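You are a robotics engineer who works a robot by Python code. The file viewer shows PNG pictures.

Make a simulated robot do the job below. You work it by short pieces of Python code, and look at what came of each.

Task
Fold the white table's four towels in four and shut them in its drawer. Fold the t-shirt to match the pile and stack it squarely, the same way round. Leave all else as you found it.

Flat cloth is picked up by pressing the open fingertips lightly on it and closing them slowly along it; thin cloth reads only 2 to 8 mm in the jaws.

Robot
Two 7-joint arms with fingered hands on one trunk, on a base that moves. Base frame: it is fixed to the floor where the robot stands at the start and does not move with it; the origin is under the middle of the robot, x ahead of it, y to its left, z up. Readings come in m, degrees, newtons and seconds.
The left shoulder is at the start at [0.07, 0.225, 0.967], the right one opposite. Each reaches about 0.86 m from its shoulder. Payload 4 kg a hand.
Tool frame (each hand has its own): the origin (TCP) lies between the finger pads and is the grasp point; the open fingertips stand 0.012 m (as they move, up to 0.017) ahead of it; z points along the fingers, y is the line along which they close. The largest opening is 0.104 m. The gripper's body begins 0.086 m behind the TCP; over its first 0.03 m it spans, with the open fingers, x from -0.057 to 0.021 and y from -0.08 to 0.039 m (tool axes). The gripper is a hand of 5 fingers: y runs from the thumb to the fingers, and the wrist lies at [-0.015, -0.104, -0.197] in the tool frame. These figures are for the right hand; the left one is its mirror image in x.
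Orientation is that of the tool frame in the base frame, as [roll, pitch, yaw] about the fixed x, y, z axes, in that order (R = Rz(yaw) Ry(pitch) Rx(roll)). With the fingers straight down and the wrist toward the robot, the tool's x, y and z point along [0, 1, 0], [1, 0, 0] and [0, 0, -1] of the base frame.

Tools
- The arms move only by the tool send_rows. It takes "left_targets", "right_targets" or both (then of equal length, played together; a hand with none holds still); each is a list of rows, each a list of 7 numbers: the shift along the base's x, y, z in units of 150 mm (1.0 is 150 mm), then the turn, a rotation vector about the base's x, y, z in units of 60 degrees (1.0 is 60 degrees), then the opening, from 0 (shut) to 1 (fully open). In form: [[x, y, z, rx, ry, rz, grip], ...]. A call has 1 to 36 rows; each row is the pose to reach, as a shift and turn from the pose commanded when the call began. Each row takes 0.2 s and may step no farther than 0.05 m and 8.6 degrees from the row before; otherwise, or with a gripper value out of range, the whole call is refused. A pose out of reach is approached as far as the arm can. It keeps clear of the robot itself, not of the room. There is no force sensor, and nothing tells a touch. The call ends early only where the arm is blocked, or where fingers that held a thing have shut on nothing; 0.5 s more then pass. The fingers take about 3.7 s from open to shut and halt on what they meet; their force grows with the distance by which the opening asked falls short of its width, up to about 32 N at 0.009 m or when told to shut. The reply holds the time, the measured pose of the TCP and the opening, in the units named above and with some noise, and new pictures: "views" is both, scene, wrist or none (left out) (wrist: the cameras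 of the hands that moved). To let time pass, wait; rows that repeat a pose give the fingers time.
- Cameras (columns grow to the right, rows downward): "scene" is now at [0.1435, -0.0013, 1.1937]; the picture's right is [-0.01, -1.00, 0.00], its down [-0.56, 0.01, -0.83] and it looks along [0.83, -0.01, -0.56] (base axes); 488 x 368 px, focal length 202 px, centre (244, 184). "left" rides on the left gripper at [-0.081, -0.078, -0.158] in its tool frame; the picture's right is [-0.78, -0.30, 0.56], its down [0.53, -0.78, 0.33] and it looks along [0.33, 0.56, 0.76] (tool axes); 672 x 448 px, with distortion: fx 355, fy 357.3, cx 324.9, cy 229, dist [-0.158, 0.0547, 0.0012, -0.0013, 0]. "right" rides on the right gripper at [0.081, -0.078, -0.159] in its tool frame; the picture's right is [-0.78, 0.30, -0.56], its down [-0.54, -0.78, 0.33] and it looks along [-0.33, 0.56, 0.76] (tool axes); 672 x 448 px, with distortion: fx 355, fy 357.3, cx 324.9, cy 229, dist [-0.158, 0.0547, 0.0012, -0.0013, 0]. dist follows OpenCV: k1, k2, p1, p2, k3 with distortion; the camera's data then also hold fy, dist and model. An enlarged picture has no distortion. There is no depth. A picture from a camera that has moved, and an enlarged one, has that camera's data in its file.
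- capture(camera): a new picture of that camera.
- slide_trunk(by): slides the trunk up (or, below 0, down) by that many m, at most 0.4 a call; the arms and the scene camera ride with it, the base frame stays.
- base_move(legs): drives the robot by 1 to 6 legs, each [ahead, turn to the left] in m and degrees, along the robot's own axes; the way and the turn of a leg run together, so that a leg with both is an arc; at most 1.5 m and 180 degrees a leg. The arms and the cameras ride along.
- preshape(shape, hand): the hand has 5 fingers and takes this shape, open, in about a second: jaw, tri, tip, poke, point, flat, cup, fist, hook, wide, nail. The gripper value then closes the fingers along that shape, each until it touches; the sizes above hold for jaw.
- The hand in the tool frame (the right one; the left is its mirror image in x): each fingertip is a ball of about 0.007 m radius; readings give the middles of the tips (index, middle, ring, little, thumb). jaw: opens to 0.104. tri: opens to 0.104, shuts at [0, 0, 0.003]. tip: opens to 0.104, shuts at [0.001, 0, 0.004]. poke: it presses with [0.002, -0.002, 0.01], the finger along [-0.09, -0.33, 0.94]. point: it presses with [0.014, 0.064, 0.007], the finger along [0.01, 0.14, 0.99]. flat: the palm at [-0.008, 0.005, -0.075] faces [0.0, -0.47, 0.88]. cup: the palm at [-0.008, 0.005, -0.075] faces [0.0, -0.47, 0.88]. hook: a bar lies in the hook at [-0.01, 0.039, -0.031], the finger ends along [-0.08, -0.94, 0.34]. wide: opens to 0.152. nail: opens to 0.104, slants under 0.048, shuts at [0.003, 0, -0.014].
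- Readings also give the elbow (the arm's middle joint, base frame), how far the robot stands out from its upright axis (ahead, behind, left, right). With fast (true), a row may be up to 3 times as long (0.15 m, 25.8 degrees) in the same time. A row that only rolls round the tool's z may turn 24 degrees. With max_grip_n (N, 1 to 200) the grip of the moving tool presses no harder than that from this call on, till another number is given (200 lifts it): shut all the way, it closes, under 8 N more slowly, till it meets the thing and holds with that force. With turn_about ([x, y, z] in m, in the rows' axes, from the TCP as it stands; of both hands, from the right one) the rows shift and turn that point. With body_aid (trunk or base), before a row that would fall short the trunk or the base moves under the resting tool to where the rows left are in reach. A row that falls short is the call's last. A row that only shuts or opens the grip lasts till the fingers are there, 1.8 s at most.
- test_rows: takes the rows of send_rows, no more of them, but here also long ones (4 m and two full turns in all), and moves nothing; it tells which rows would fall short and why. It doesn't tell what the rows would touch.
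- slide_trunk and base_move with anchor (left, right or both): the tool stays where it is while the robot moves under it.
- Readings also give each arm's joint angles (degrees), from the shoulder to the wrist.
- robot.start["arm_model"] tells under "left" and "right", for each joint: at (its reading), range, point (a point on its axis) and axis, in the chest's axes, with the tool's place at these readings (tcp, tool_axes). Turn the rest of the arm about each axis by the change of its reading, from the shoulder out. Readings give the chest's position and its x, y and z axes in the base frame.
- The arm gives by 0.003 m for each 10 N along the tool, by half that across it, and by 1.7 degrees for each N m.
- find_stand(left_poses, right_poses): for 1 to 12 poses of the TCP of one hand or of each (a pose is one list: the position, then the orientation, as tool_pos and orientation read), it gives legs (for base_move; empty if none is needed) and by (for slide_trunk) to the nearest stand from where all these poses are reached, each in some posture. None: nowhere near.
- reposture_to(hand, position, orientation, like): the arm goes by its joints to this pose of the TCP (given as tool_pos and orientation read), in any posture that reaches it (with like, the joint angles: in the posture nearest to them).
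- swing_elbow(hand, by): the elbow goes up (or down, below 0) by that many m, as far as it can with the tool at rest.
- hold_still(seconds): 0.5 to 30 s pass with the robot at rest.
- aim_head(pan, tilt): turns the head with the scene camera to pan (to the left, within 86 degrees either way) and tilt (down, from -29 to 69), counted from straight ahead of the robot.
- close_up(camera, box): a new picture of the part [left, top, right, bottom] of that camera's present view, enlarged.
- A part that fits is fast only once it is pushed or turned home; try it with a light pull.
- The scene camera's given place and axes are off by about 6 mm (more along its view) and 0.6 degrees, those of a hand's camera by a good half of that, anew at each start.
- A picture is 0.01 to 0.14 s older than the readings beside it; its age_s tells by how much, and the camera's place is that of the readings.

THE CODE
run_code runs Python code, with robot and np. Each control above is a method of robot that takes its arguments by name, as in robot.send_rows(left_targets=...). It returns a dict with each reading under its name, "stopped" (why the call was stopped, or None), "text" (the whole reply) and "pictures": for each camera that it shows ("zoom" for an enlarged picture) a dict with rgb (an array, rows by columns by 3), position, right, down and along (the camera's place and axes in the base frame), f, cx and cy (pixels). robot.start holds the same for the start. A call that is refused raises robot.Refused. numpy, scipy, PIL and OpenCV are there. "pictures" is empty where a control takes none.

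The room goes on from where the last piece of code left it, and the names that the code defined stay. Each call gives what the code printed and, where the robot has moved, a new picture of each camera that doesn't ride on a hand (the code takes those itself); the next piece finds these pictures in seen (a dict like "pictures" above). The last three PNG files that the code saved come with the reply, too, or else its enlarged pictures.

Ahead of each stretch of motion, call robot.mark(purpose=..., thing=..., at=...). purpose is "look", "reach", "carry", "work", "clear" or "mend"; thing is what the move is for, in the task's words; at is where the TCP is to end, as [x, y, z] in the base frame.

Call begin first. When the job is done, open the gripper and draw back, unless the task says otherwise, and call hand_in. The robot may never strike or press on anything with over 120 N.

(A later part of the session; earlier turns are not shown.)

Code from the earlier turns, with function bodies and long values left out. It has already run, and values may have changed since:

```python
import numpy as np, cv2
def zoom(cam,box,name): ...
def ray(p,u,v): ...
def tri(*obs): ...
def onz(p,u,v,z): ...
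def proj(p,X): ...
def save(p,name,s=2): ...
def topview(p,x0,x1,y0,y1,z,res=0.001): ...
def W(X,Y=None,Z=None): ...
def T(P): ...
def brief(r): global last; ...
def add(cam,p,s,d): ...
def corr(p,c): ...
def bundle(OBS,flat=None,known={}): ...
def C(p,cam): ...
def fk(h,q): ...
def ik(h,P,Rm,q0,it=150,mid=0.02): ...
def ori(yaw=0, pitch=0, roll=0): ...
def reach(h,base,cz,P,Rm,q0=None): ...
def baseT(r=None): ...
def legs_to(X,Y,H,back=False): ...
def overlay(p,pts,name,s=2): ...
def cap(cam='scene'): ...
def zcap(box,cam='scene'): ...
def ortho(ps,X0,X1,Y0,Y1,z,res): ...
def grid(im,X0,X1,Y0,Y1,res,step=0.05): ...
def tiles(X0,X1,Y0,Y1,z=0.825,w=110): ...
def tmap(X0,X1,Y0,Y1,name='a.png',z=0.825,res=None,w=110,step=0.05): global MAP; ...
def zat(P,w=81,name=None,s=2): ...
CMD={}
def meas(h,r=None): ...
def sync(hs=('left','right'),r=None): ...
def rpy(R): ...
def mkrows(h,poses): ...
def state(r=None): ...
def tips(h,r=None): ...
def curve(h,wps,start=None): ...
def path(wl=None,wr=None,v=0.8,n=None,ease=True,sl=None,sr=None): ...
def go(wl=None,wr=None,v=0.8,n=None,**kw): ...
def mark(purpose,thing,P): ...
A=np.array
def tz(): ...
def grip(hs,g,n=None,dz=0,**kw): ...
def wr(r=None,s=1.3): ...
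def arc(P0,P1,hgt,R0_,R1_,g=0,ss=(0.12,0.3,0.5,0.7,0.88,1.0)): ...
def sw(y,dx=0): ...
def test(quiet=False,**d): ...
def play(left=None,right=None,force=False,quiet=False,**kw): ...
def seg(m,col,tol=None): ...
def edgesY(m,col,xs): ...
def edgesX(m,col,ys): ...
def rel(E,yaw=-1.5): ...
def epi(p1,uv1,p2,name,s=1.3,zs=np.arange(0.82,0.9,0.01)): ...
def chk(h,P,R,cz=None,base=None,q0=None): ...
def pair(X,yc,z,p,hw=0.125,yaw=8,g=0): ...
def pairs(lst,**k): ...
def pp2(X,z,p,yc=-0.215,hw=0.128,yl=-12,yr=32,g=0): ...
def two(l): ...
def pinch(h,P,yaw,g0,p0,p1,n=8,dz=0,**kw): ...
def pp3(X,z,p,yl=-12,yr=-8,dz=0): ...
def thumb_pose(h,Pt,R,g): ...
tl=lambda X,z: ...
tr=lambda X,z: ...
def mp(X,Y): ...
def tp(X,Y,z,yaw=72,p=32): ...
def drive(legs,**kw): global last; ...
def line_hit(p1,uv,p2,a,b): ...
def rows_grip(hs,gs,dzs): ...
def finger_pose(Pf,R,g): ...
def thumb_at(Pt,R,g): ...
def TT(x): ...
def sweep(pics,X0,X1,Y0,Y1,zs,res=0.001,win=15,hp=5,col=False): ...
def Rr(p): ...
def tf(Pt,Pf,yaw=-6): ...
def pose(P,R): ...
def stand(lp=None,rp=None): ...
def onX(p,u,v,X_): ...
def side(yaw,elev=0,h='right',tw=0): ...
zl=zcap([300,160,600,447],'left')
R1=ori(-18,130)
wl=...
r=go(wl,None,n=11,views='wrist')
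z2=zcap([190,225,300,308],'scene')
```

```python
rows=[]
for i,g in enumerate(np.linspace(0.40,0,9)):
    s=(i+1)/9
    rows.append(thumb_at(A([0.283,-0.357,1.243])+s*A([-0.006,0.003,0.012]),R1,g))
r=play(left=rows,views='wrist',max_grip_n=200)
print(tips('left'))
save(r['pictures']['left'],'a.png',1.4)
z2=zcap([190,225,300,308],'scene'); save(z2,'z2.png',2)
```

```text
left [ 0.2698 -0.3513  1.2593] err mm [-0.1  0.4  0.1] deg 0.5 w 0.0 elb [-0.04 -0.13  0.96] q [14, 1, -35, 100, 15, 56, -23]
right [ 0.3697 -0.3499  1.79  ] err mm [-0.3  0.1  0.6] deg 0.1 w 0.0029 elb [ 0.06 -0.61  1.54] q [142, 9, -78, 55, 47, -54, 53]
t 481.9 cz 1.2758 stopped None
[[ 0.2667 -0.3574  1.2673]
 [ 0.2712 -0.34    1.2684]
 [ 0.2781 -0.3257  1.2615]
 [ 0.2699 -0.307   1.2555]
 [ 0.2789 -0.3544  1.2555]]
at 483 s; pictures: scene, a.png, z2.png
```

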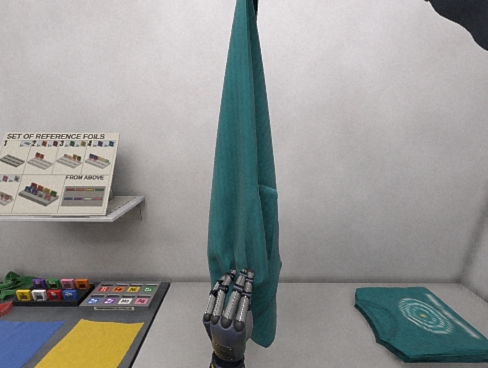

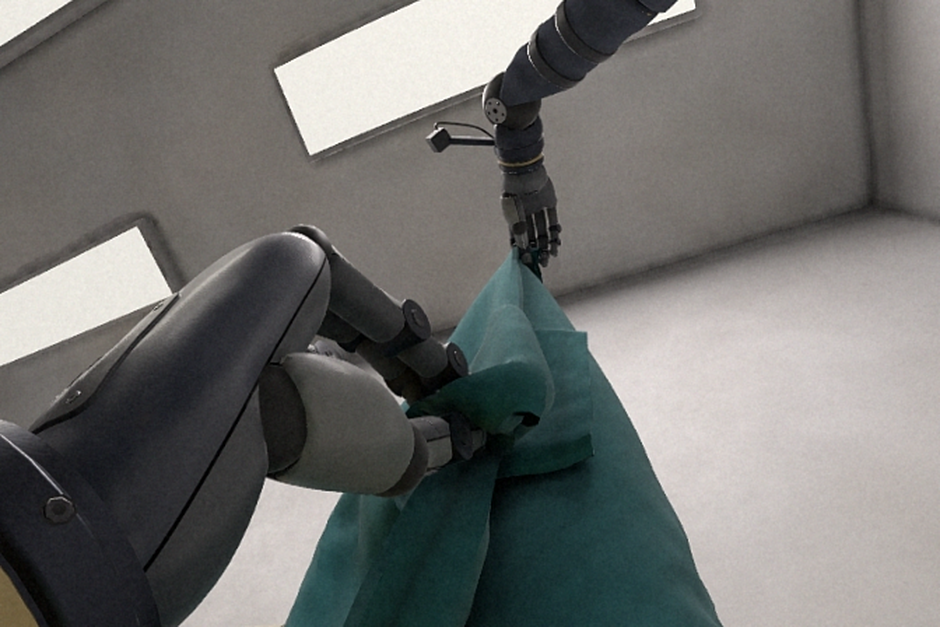

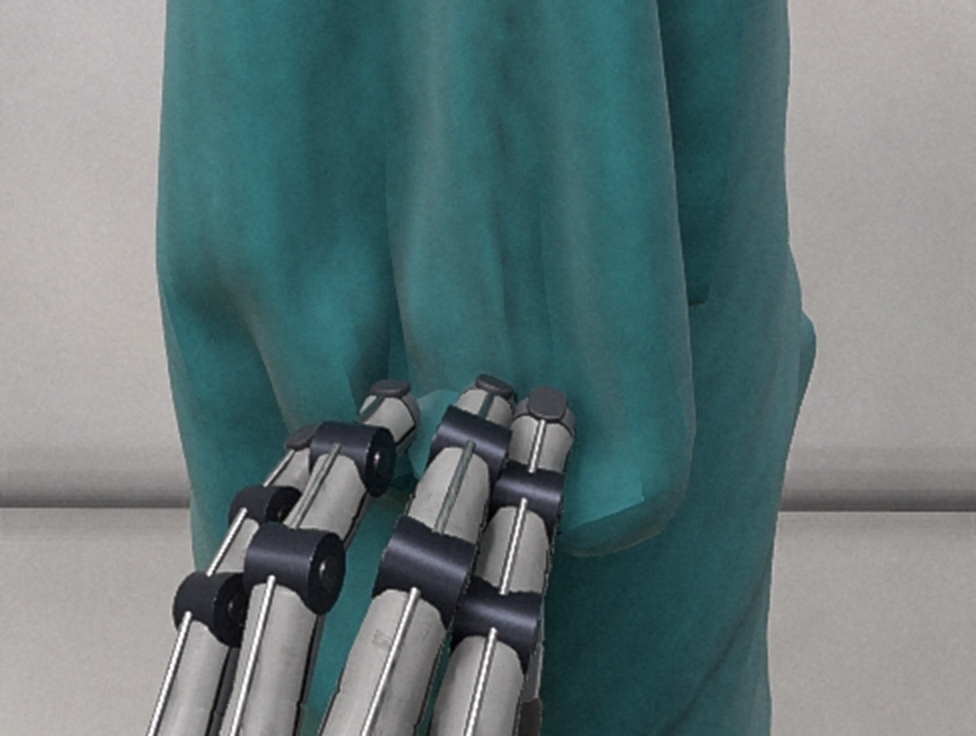

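```python
mark('work','t-shirt',A([0.36,-0.10,1.56]))
wl=[(A([0.26,-0.24,1.29]),ori(-28,102),0),(A([0.30,-0.13,1.40]),ori(-40,76),0),(A([0.36,-0.10,1.56]),ori(-48,55),0)]
wr_=[(A([0.37,-0.42,1.77]),ori(10,70),0),(A([0.36,-0.54,1.71]),ori(10,60),0),(A([0.36,-0.635,1.58]),ori(10,48),0)]
r=go(wl,wr_,v=0.6,views='none')
r=robot.hold_still(seconds=1.0); last=r
p=cap('scene'); save(p,'s.png',2)
save(cap('left'),'a.png',1.2); save(cap('right'),'b.png',1.2)
```

```text
left [ 0.3595 -0.1006  1.5604] err mm [-0.5 -0.6  0.4] deg 0.2 w 0.0 elb [0.1  0.11 1.31] q [93, 47, -25, 80, 99, -66, -10]
right [ 0.3588 -0.6358  1.5811] err mm [-1.2 -0.8  1.1] deg 0.4 w 0.0029 elb [ 0.   -0.84  1.41] q [131, 57, -76, 91, 75, -62, 31]
t 487.8 cz 1.2759 stopped None
at 489 s; pictures: scene, s.png, a.png, b.png
```

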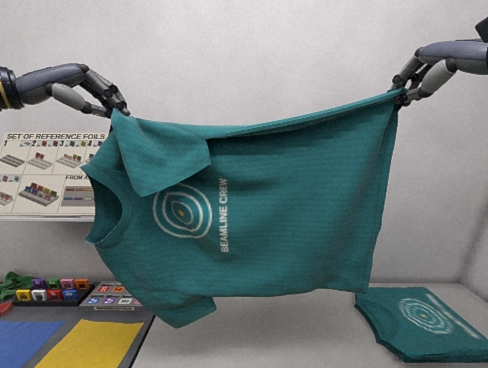

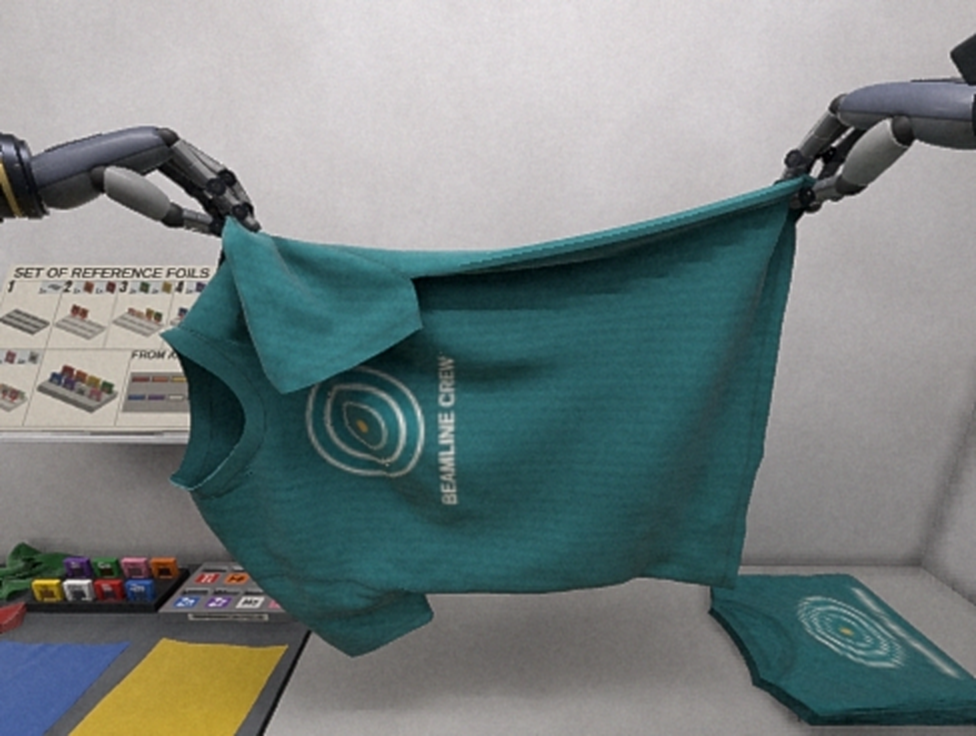

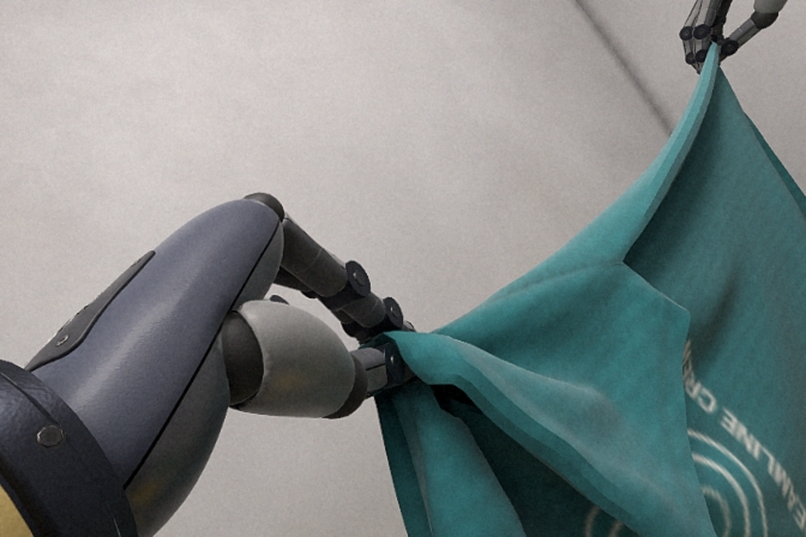

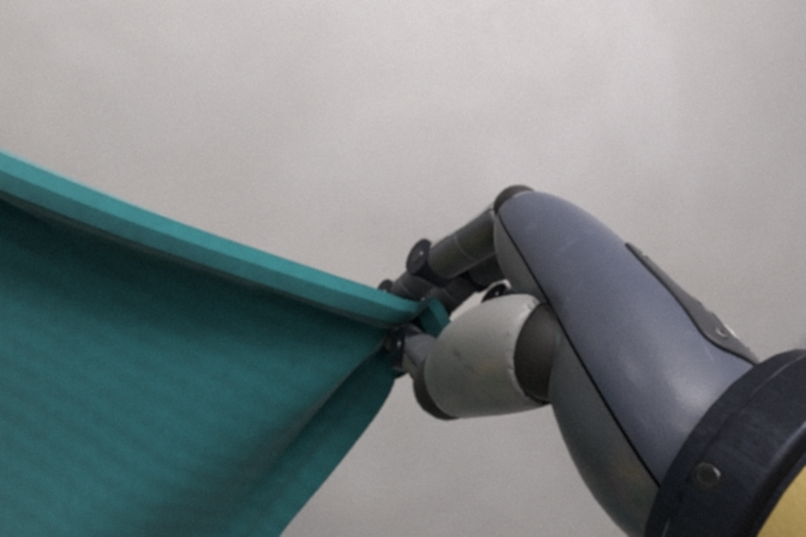

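```python
def onX(p,u,v,X_):
    o=T(A(p['position']))
    for dz in (-0.1,0.1):
        q=T(onz(p,u,v,o[2]+dz)); d_=q-o
        if d_[0]>0: break
    return o+d_*(X_-o[0])/d_[0]
for n_,uv in dict(neckU=(160,333),neckL=(171,483),S_low=(262,597),U_low=(353,656),sl_low=(433,620),pit_low=(428,592),hem_low=(736,588),hem_mid=(765,430),hem_up=(800,185),pit_up=(412,278),U_up=(279,393),sl_up=(422,327),printc=(361,426),frontneck=(245,420),backneck=(189,410),txt1=(447,357),txt2=(449,503)).items():
    print(n_,onX(p,uv[0]/2,uv[1]/2,0.37).round(3))
zp=zat(A([0.55,-0.97,0.86]),151,'p.png')
m=tmap(0.36,0.76,-1.2,-0.74,'m.png',z=0.86,step=0.02,w=151)
```

```text
neckU [0.37  0.013 1.453]
neckL [0.37  0.039 1.27 ]
S_low [ 0.37  -0.047  1.102]
U_low [ 0.37  -0.159  1.004]
sl_low [ 0.37  -0.271  1.068]
pit_low [ 0.37  -0.266  1.113]
hem_low [ 0.37  -0.663  1.125]
hem_mid [ 0.37  -0.659  1.345]
hem_up [ 0.37  -0.645  1.604]
pit_up [ 0.37  -0.263  1.513]
U_up [ 0.37  -0.107  1.386]
sl_up [ 0.37  -0.271  1.462]
printc [ 0.37  -0.196  1.346]
frontneck [ 0.37  -0.063  1.352]
backneck [ 0.37  -0.001  1.364]
txt1 [ 0.37  -0.297  1.429]
txt2 [ 0.37  -0.296  1.246]
at 489 s; pictures: p.png, m.png
```

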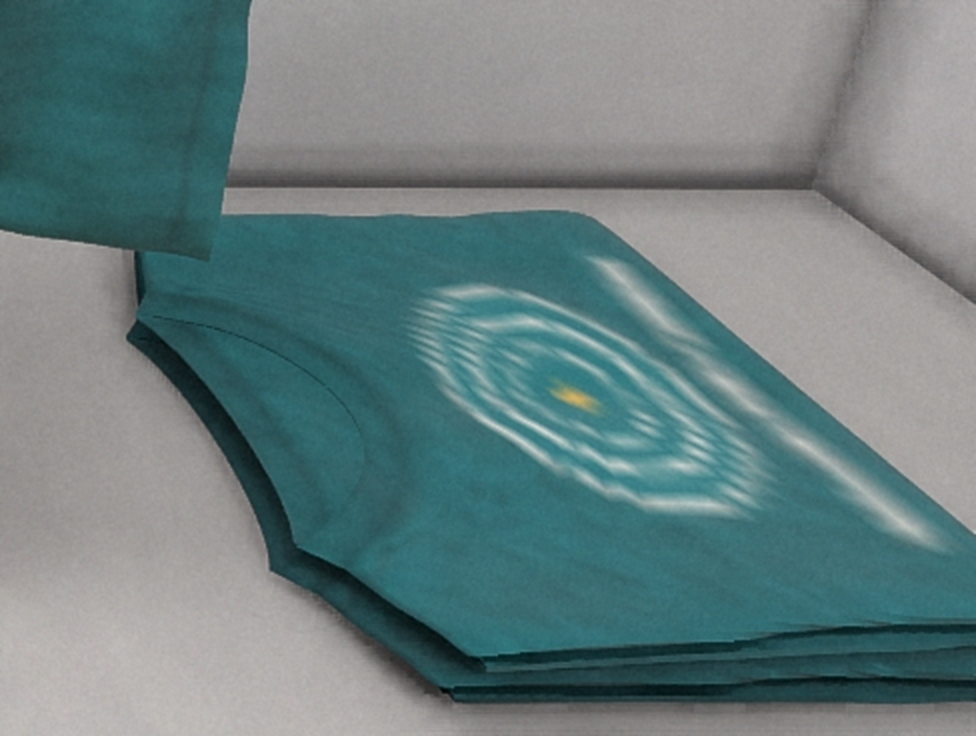

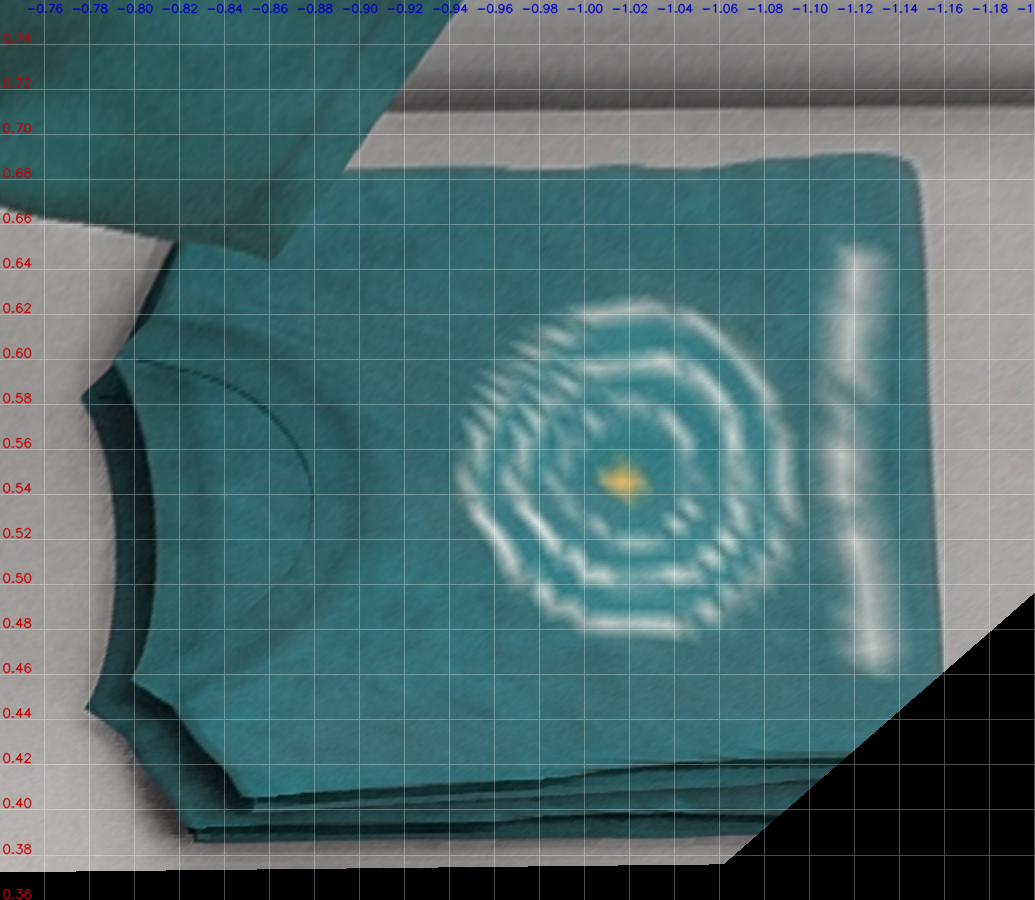

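```python
mark('work','t-shirt',A([0.085,-0.15,0.94]))
YL,YR=-0.152,-0.698
def both(X,z,yl,pl_,pr_,yr=5,dzr=0.006): return (A([X,YL,z]),ori(yl,pl_),0),(A([X,YR,z+dzr]),ori(yr,pr_),0)
w1=[both(0.50,1.50,-36,58,54),both(0.63,1.43,-25,62,60)]
pp=path([w[0] for w in w1],[w[1] for w in w1],n=16); print(test(**pp))
r=play(**pp,views='none')
r=robot.aim_head(pan=0,tilt=42); last=r
p=cap('scene'); save(p,'s.png',2)
```

```text
True
left [ 0.6299 -0.1515  1.4304] err mm [-0.1  0.5  0.4] deg 0.2 w 0.0 elb [ 0.17 -0.01  1.27] q [85, 23, -35, 50, 76, -28, -25]
right [ 0.6294 -0.6973  1.4369] err mm [-0.6  0.7  0.9] deg 0.1 w 0.0029 elb [ 0.12 -0.77  1.34] q [104, 40, -83, 51, 60, -14, 27]
t 493.7 cz 1.276 stopped None
at 496 s; pictures: scene, s.png
```

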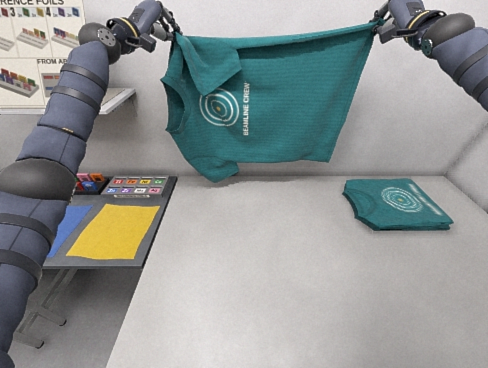

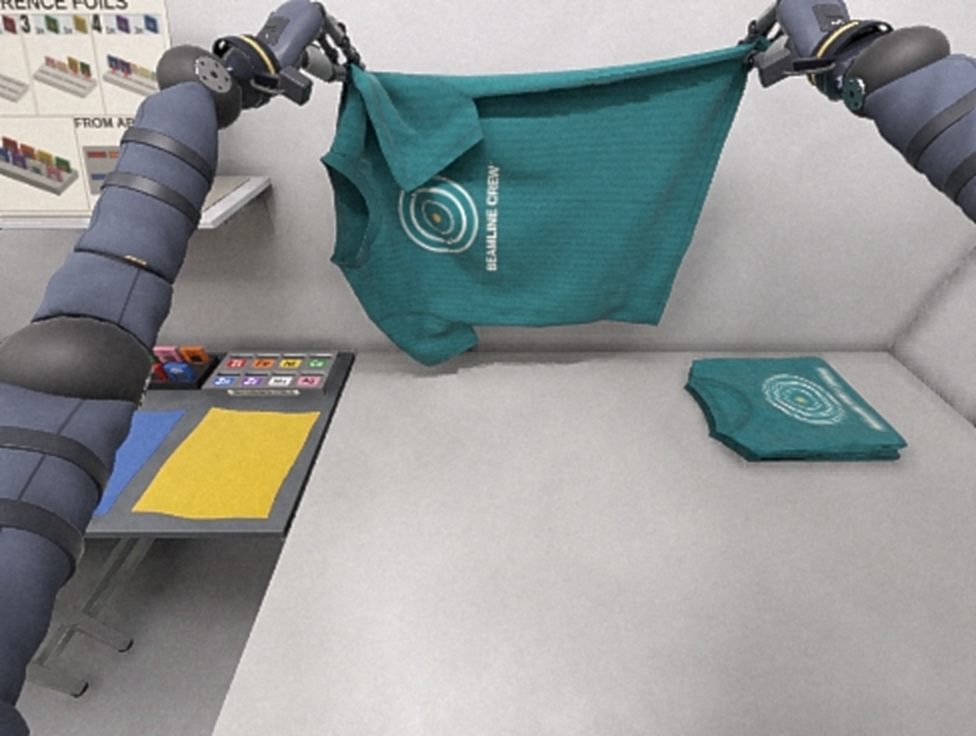

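```python
w2=[both(0.60,1.395,-27,60,57,6),both(0.50,1.33,-36,54,48,12),both(0.34,1.215,-52,45,36,24),both(0.21,1.10,-63,38,27,33),both(0.10,1.0,-68,32,20,36)]
pp=path([w[0] for w in w2],[w[1] for w in w2],n=26); print(test(**pp))
r=play(**pp,views='wrist')
wr(r)
r=robot.aim_head(pan=0,tilt=58); last=r
p=cap('scene'); save(p,'s.png',2)
```

```text
True
left [ 0.0996 -0.1516  1.0008] err mm [-0.4  0.4  0.8] deg 0.5 w 0.0 elb [-0.24  0.16  1.14] q [-44, 57, 20, 134, 115, -44, -70]
right [ 0.0993 -0.697   1.0071] err mm [-0.7  1.   1.1] deg 0.2 w 0.0027 elb [-0.32 -0.85  1.25] q [94, 125, -119, 134, 118, -27, -59]
t 501.5 cz 1.2754 stopped None
at 504 s; pictures: scene, a.png, b.png, s.png
```

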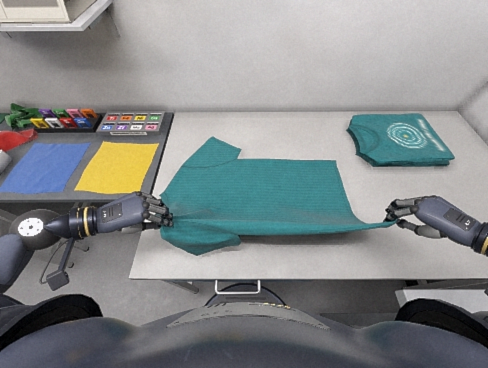

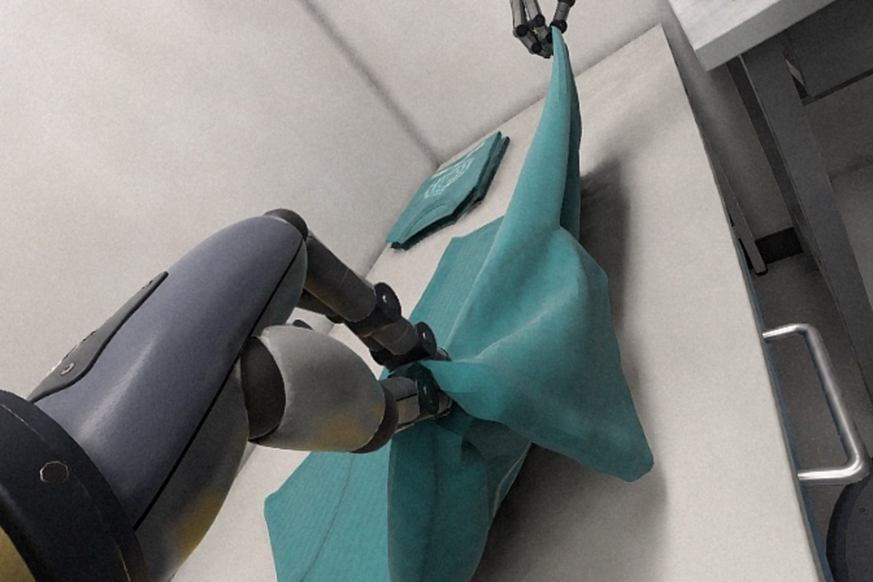

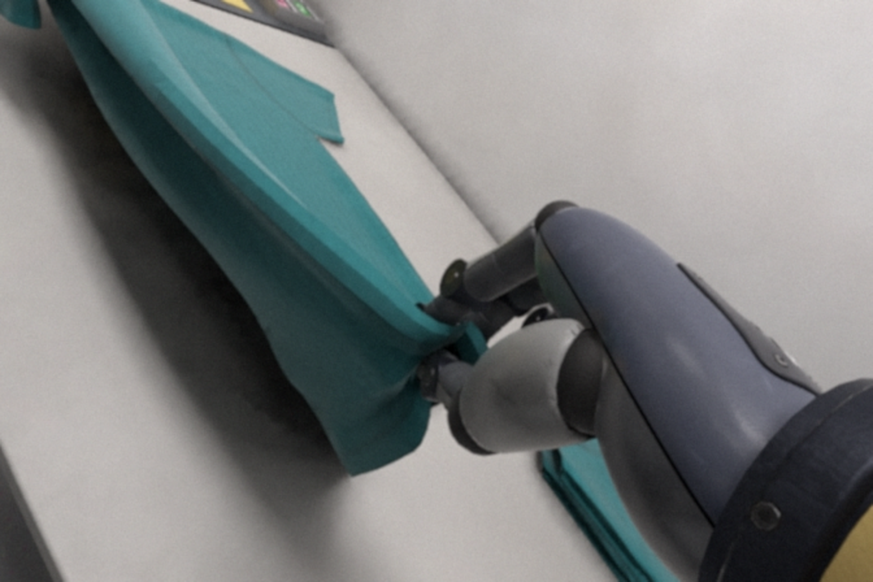

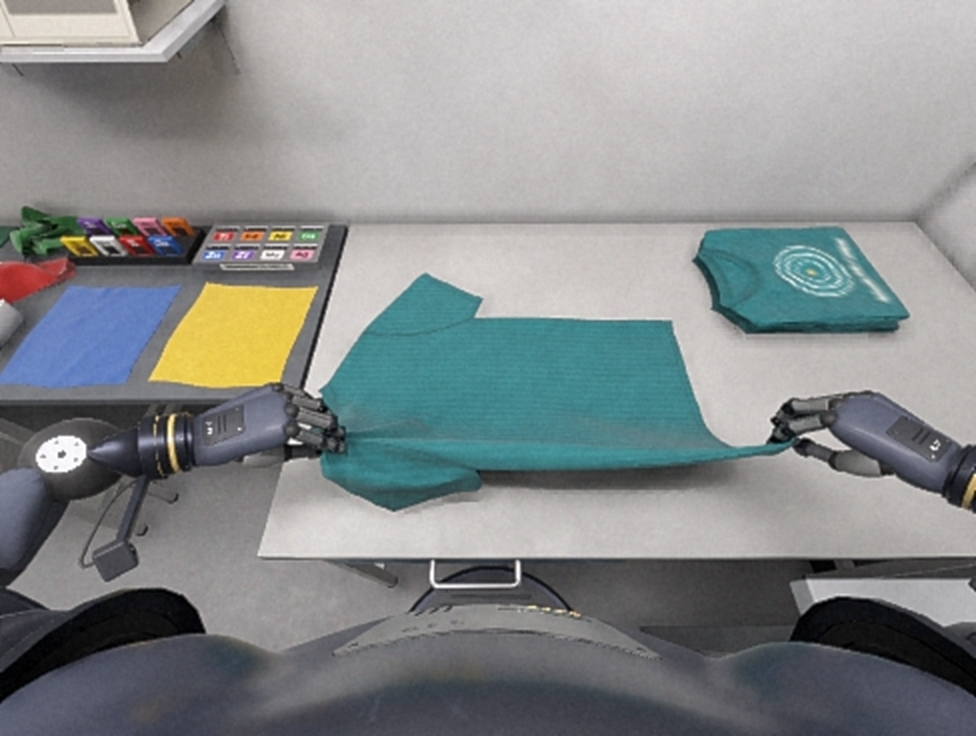

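```python
m=tmap(0.0,0.7,-0.8,0.04,'m.png',z=0.827,step=0.05)
print(m.keys() if isinstance(m,dict) else type(m))
pl=cap('left'); p=cap('scene')
print('U tip',TT(tri((p,393/2,511/2),(pl,648/1.3,474/1.3))))
print('sleeve low',TT(tri((p,482/2,486/2),(pl,607/1.3,277/1.3))))
print('armpit',TT(tri((p,476/2,470/2),(pl,560/1.3,228/1.3))))
```

```text
dict_keys(['im', 'X1', 'Y1', 'res', 'ps', 'z'])
U tip (array([ 0.0641, -0.1967,  0.8461]), [0.0052, 0.0052])
sleeve low (array([ 0.0812, -0.3318,  0.8971]), [0.0008, 0.0008])
armpit (array([ 0.0862, -0.3248,  0.9544]), [0.0002, 0.0002])
at 504 s; pictures: m.png
```

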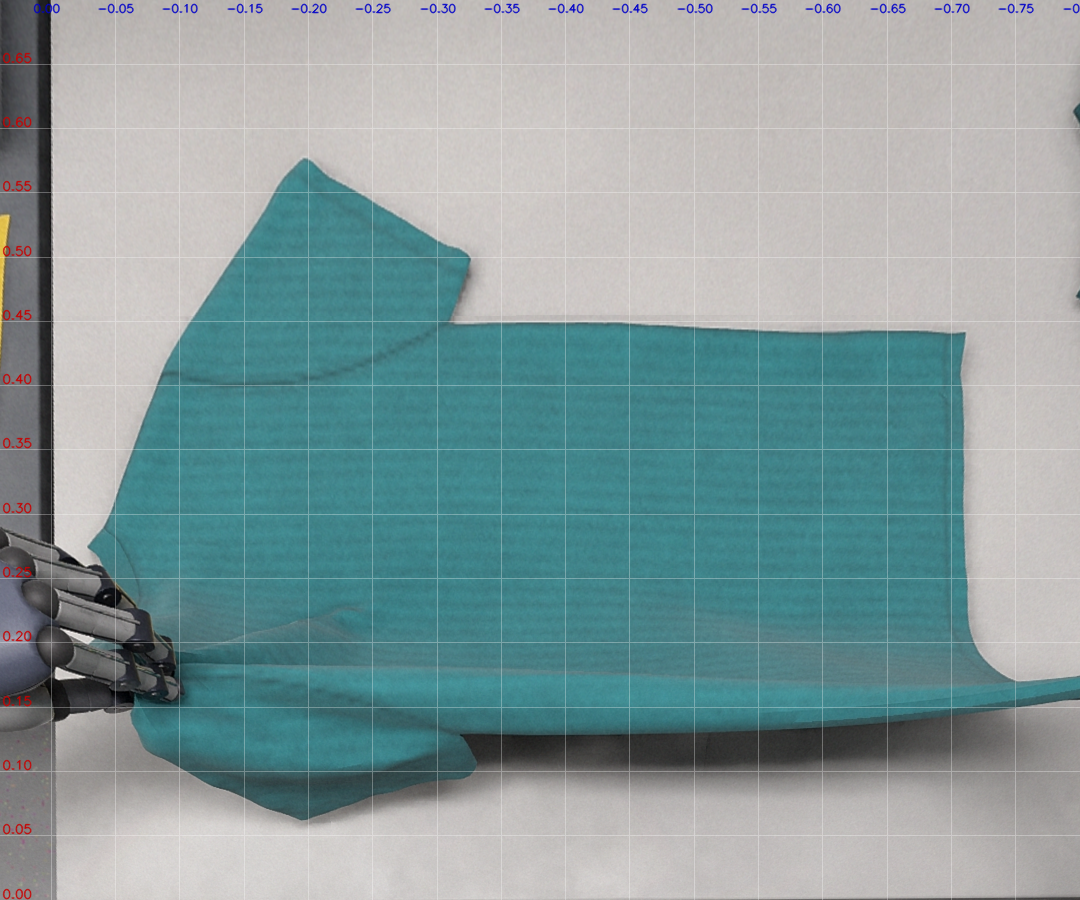

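```python
mark('work','t-shirt',A([0.135,-0.138,0.86]))
wl=[(A([0.088,-0.148,0.975]),ori(-68,30),0),(A([0.088,-0.143,0.93]),ori(-62,22),0),(A([0.112,-0.139,0.885]),ori(-45,12),0),(A([0.135,-0.137,0.858]),ori(-25,0),0)]
wr_=[(A([0.086,-0.694,0.982]),ori(35,16),0),(A([0.085,-0.690,0.938]),ori(28,4),0),(A([0.113,-0.686,0.89]),ori(14,-12),0),(A([0.143,-0.684,0.855]),ori(4,-24),0)]
pp=path(wl,wr_,n=14); print(test(**pp))
r=play(**pp,views='wrist')
wr(r)
m=tmap(-0.06,0.62,-0.8,0.04,'m.png',z=0.83,step=0.05)
```

```text
True
left [ 0.1348 -0.1367  0.8587] err mm [-0.2  0.3  0.7] deg 0.4 w 0.0 elb [-0.23  0.05  1.01] q [-24, 32, -7, 134, 25, -65, 2]
right [ 0.1424 -0.6836  0.8559] err mm [-0.6  0.4  0.9] deg 0.3 w 0.0026 elb [-0.05 -0.89  1.25] q [81, 76, -121, 120, 53, -50, 55]
t 506.9 cz 1.2761 stopped None
at 507 s; pictures: scene, a.png, b.png, m.png
```

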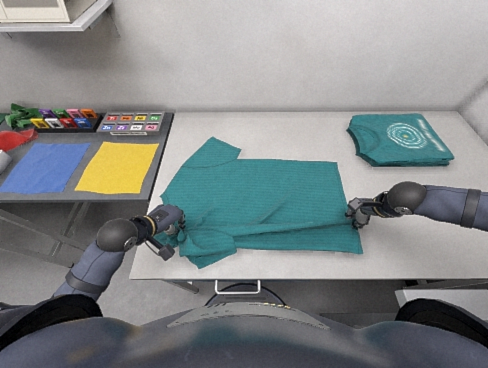

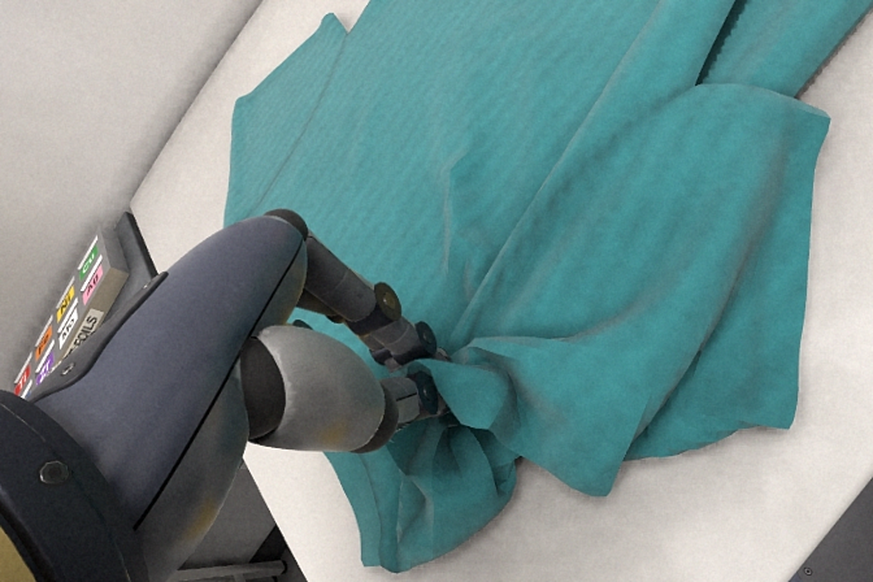

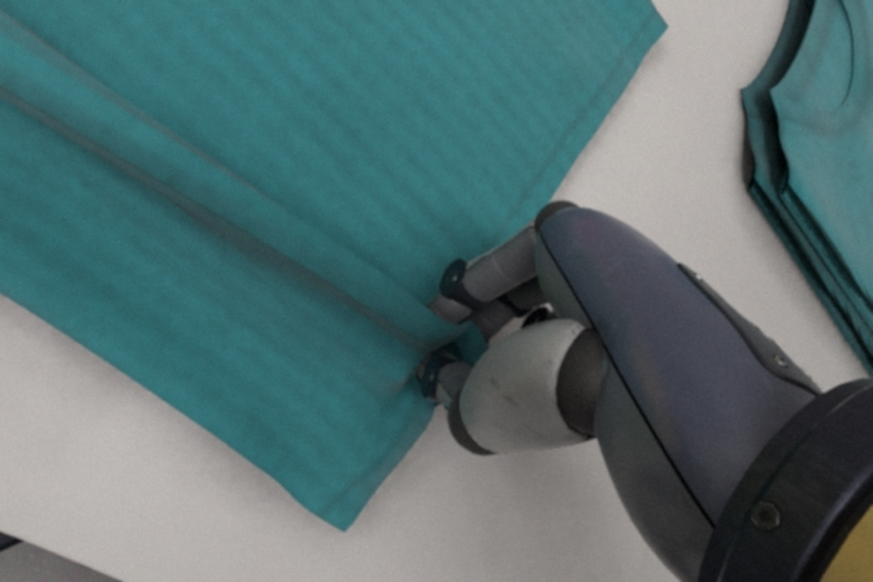

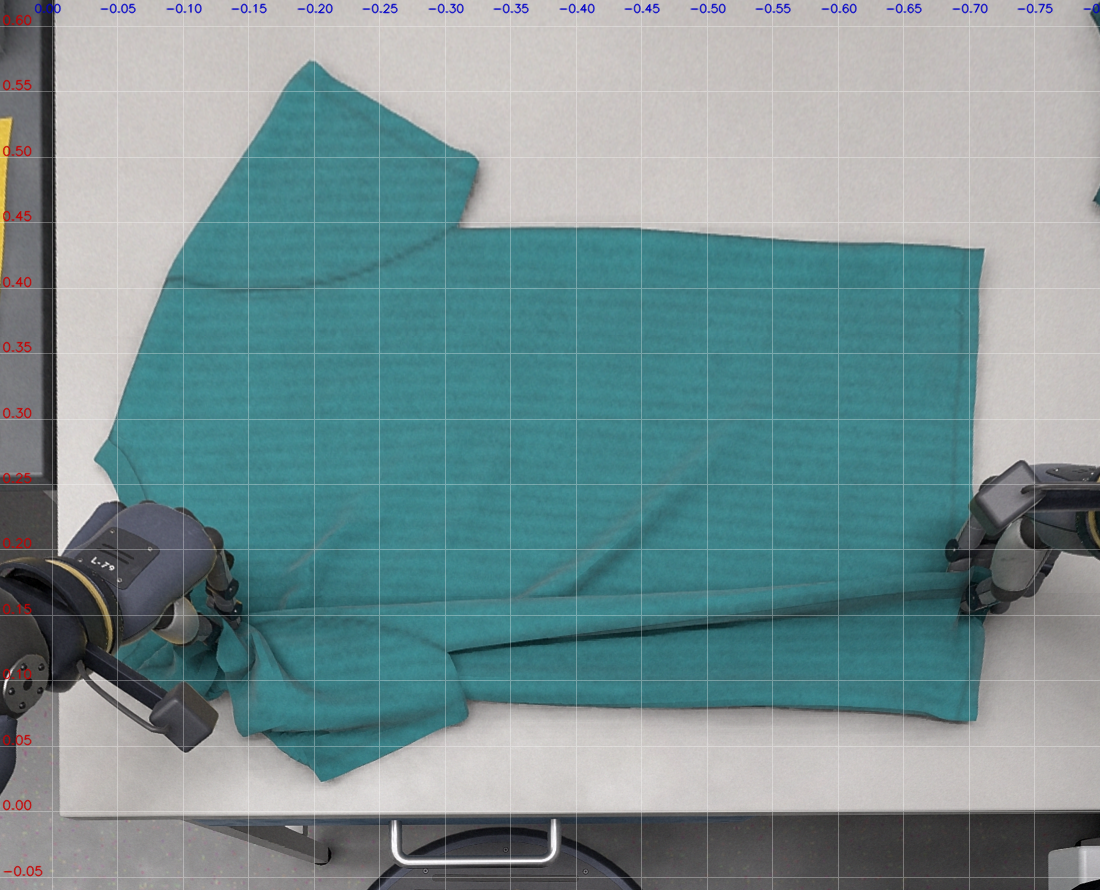

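```python
wl=[(A([0.115,-0.137,0.878]),ori(10,0),0),(A([0.092,-0.135,0.888]),ori(50,-6),0),(A([0.098,-0.133,0.875]),ori(80,-16),0),(A([0.118,-0.132,0.857]),ori(88,-26),0)]
wr_=[(A([0.10,-0.684,0.895]),ori(6,-12),0),(A([0.058,-0.683,0.912]),ori(8,0),0),(A([0.078,-0.681,0.888]),ori(6,-14),0),(A([0.112,-0.680,0.853]),ori(4,-28),0)]
pp=path(wl,wr_,n=18); print(test(**pp))
r=play(**pp,views='wrist')
wr(r)
m=tmap(-0.06,0.62,-0.8,0.04,'m.png',z=0.83,step=0.05)
```

```text
True
left [ 0.1179 -0.1309  0.8582] err mm [-0.1  1.1  1.2] deg 0.4 w 0.0 elb [-0.04  0.14  1.1 ] q [26, 55, -62, 130, 42, -99, 153]
right [ 0.1114 -0.6795  0.8542] err mm [-0.6  0.5  1.2] deg 0.4 w 0.0025 elb [-0.06 -0.89  1.24] q [71, 78, -111, 122, 54, -54, 53]
t 513.1 cz 1.2762 stopped None
at 517 s; pictures: scene, a.png, b.png, m.png
```

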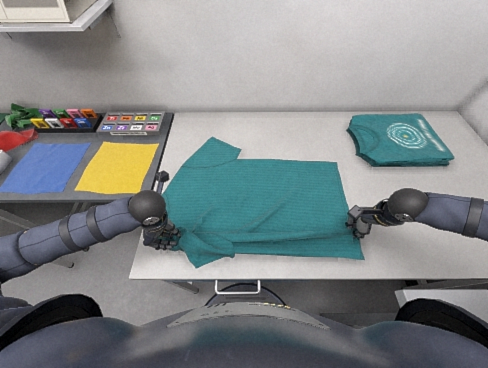

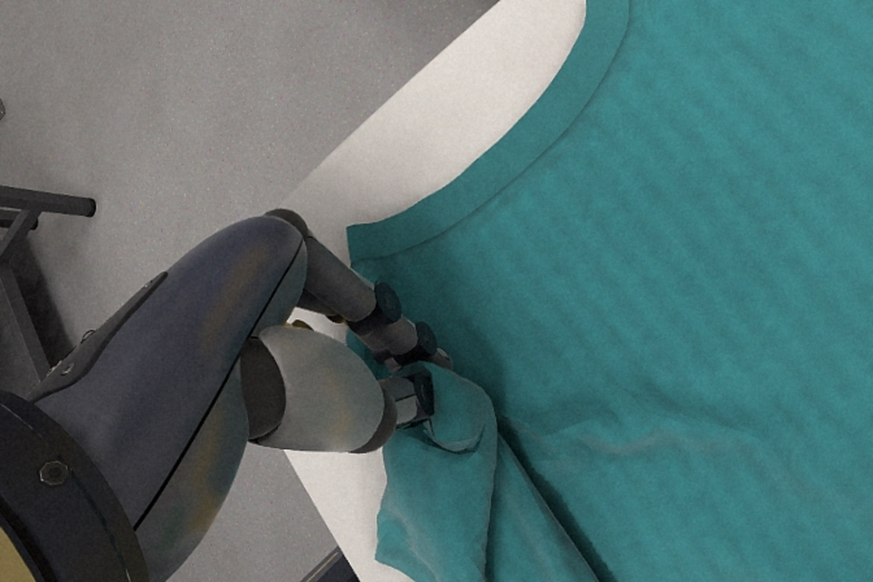

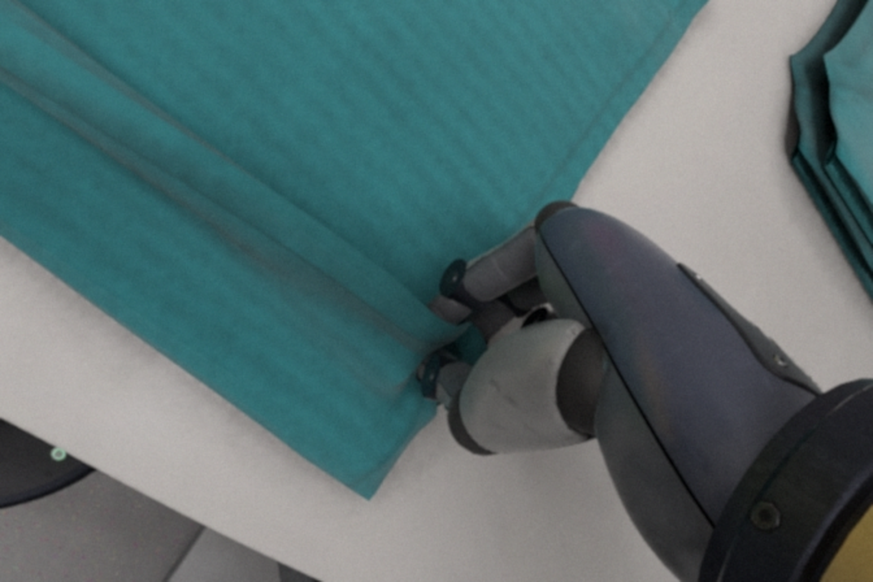

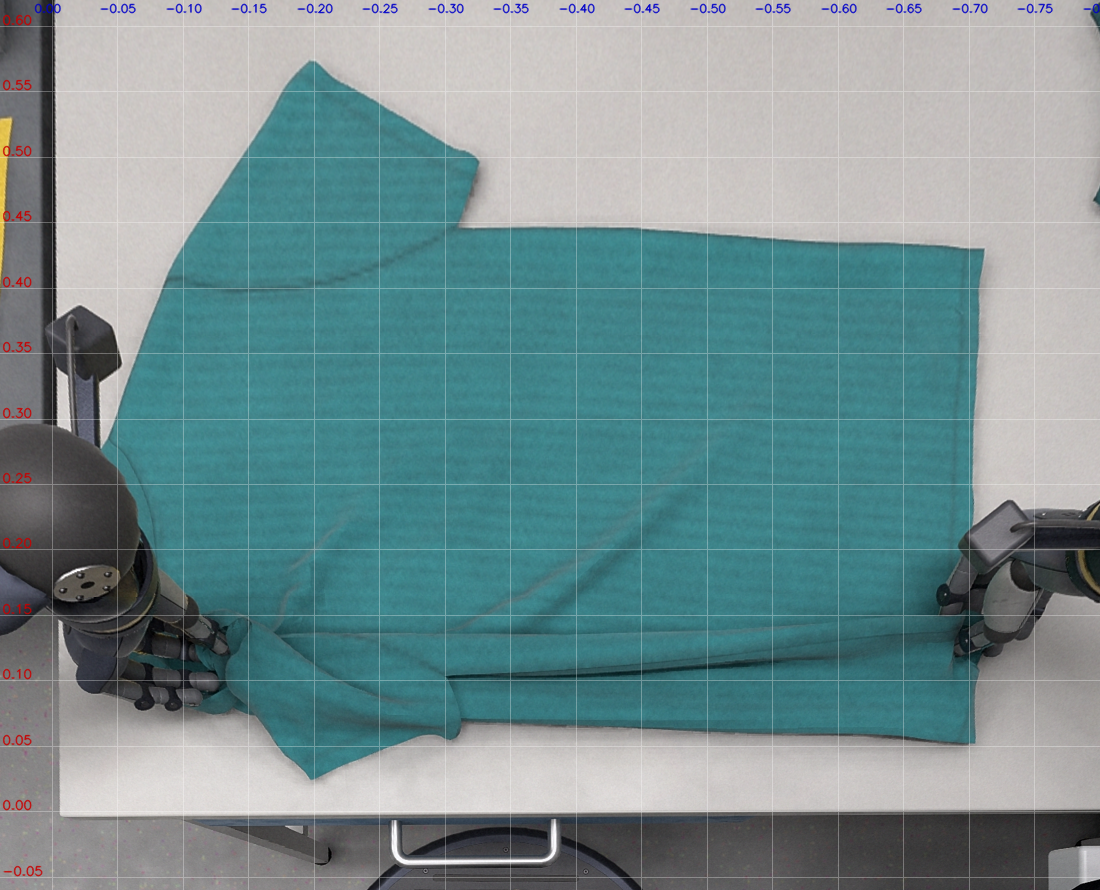

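```python
mark('clear','t-shirt',A([0.11,-0.10,0.92]))
Pl,Rl,_=CMD['left']; Pr,Rr_,_=CMD['right']
gs=[0.12,0.18,0.24,0.30,0.35,0.40,0.42,0.42]
dl=[(0,0.001,0),(0,0.003,0.001),(0.001,0.007,0.003),(0.002,0.012,0.008),(0.002,0.019,0.016),(0.002,0.027,0.028),(0.0,0.033,0.045),(-0.003,0.035,0.065)]
dr=[(0.002,0,0),(0.006,0,0.001),(0.012,0,0.003),(0.02,-0.001,0.007),(0.03,-0.002,0.014),(0.042,-0.004,0.026),(0.056,-0.006,0.044),(0.07,-0.008,0.065)]
r=play(left=[(Pl+A(d_),Rl,g) for d_,g in zip(dl,gs)],right=[(Pr+A(d_),Rr_,g) for d_,g in zip(dr,gs)],views='wrist')
wr(r)
m=tmap(-0.06,0.62,-0.8,0.04,'m.png',z=0.83,step=0.05)
```

```text
left [ 0.115  -0.0971  0.9228] err mm [-0.  -0.1  0.8] deg 0.4 w 0.0413 elb [-0.05  0.17  1.15] q [29, 65, -54, 137, 54, -101, 152]
right [ 0.1809 -0.6874  0.9183] err mm [-1.1  0.6  0.3] deg 0.1 w 0.0425 elb [-0.04 -0.89  1.25] q [79, 75, -103, 116, 70, -63, 42]
t 520.5 cz 1.2762 stopped None
at 521 s; pictures: scene, a.png, b.png, m.png
```

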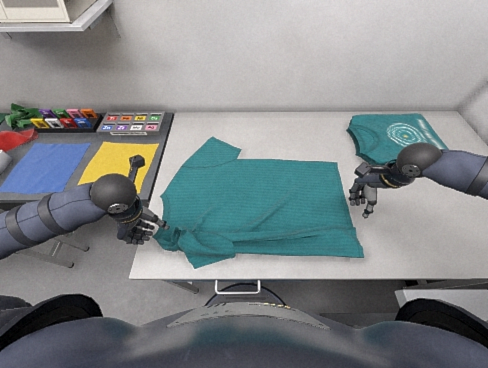

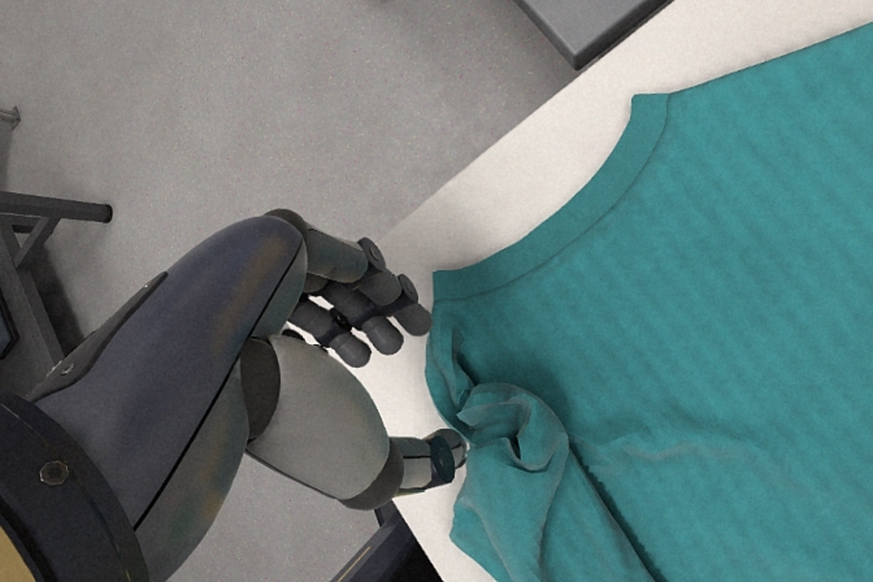

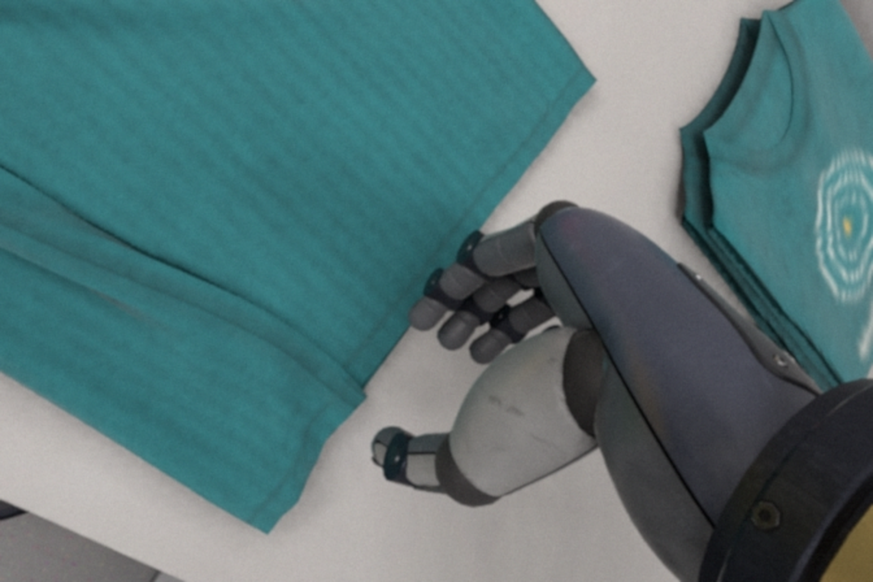

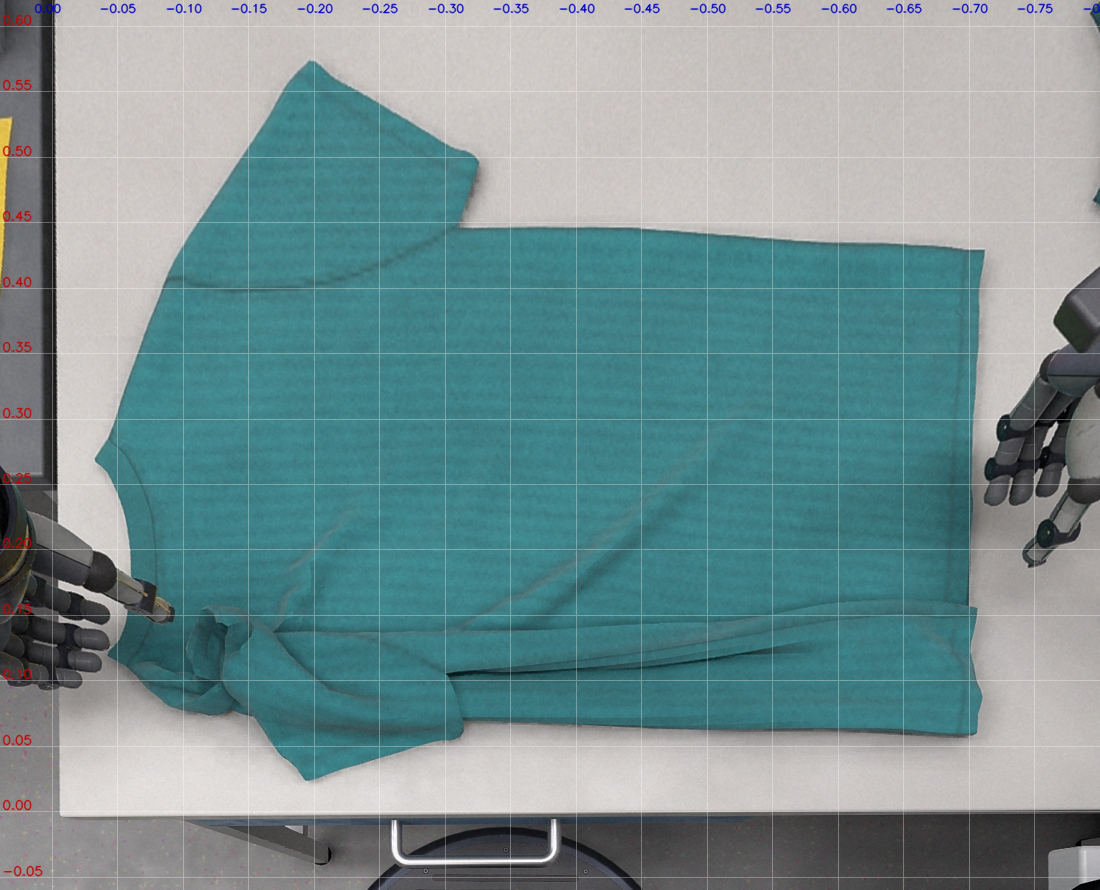

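```python
mark('reach','t-shirt sleeve',A([0.025,-0.196,0.833]))
Ru=ori(0,2)
e=thumb_at([0.014,-0.196,0.8285],Ru,0.26)
wl=[(A([0.07,-0.16,0.915]),ori(40,-12),0.34),(e[0]+A([0.003,0,0.04]),ori(4,0),0.26),e]
pp=path(wl,None,v=0.9); print(len(pp['left']),test(**pp))
r=play(**pp,views='wrist'); print(tips('left'))
save(r['pictures']['left'],'a.png',1.3)
rows=[thumb_at([0.014+0.008*(i+1)/6,-0.196,0.8283],Ru,g) for i,g in enumerate([0.21,0.16,0.11,0.06,0.0,0.0])]
r=play(left=rows,views='wrist'); print(tips('left'))
save(r['pictures']['left'],'b.png',1.3)
```

```text
left hand would fall short: row 5, 6, 7, 8, 9, 10, 11, 12, 13 (row 5: joint 4 at its end (1 is at the shoulder); short by 0.01 m and 6.0 degrees; another posture of the arm reaches the last pose; with body_aid the robot looks for a place from which the rows are in reach)
13 False
left hand would fall short: row 5, 6, 7, 8, 9, 10, 11, 12, 13 (row 5: joint 4 at its end (1 is at the shoulder); short by 0.01 m and 6.0 degrees; another posture of the arm reaches the last pose; with body_aid the robot looks for a place from which the rows are in reach)
Traceback (most recent call last):
  File "code199", line 6, in <module>
    r=play(**pp,views='wrist'); print(tips('left'))
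  File "code25", line 13, in play
    if not force and not test(left=left,right=right): raise RuntimeError('not in reach; nothing moved')
                                                      ^^^^^^^^^^^^^^^^^^^^^^^^^^^^^^^^^^^^^^^^^^^^^^^^^
RuntimeError: not in reach; nothing moved
at 521 s; pictures: scene
```

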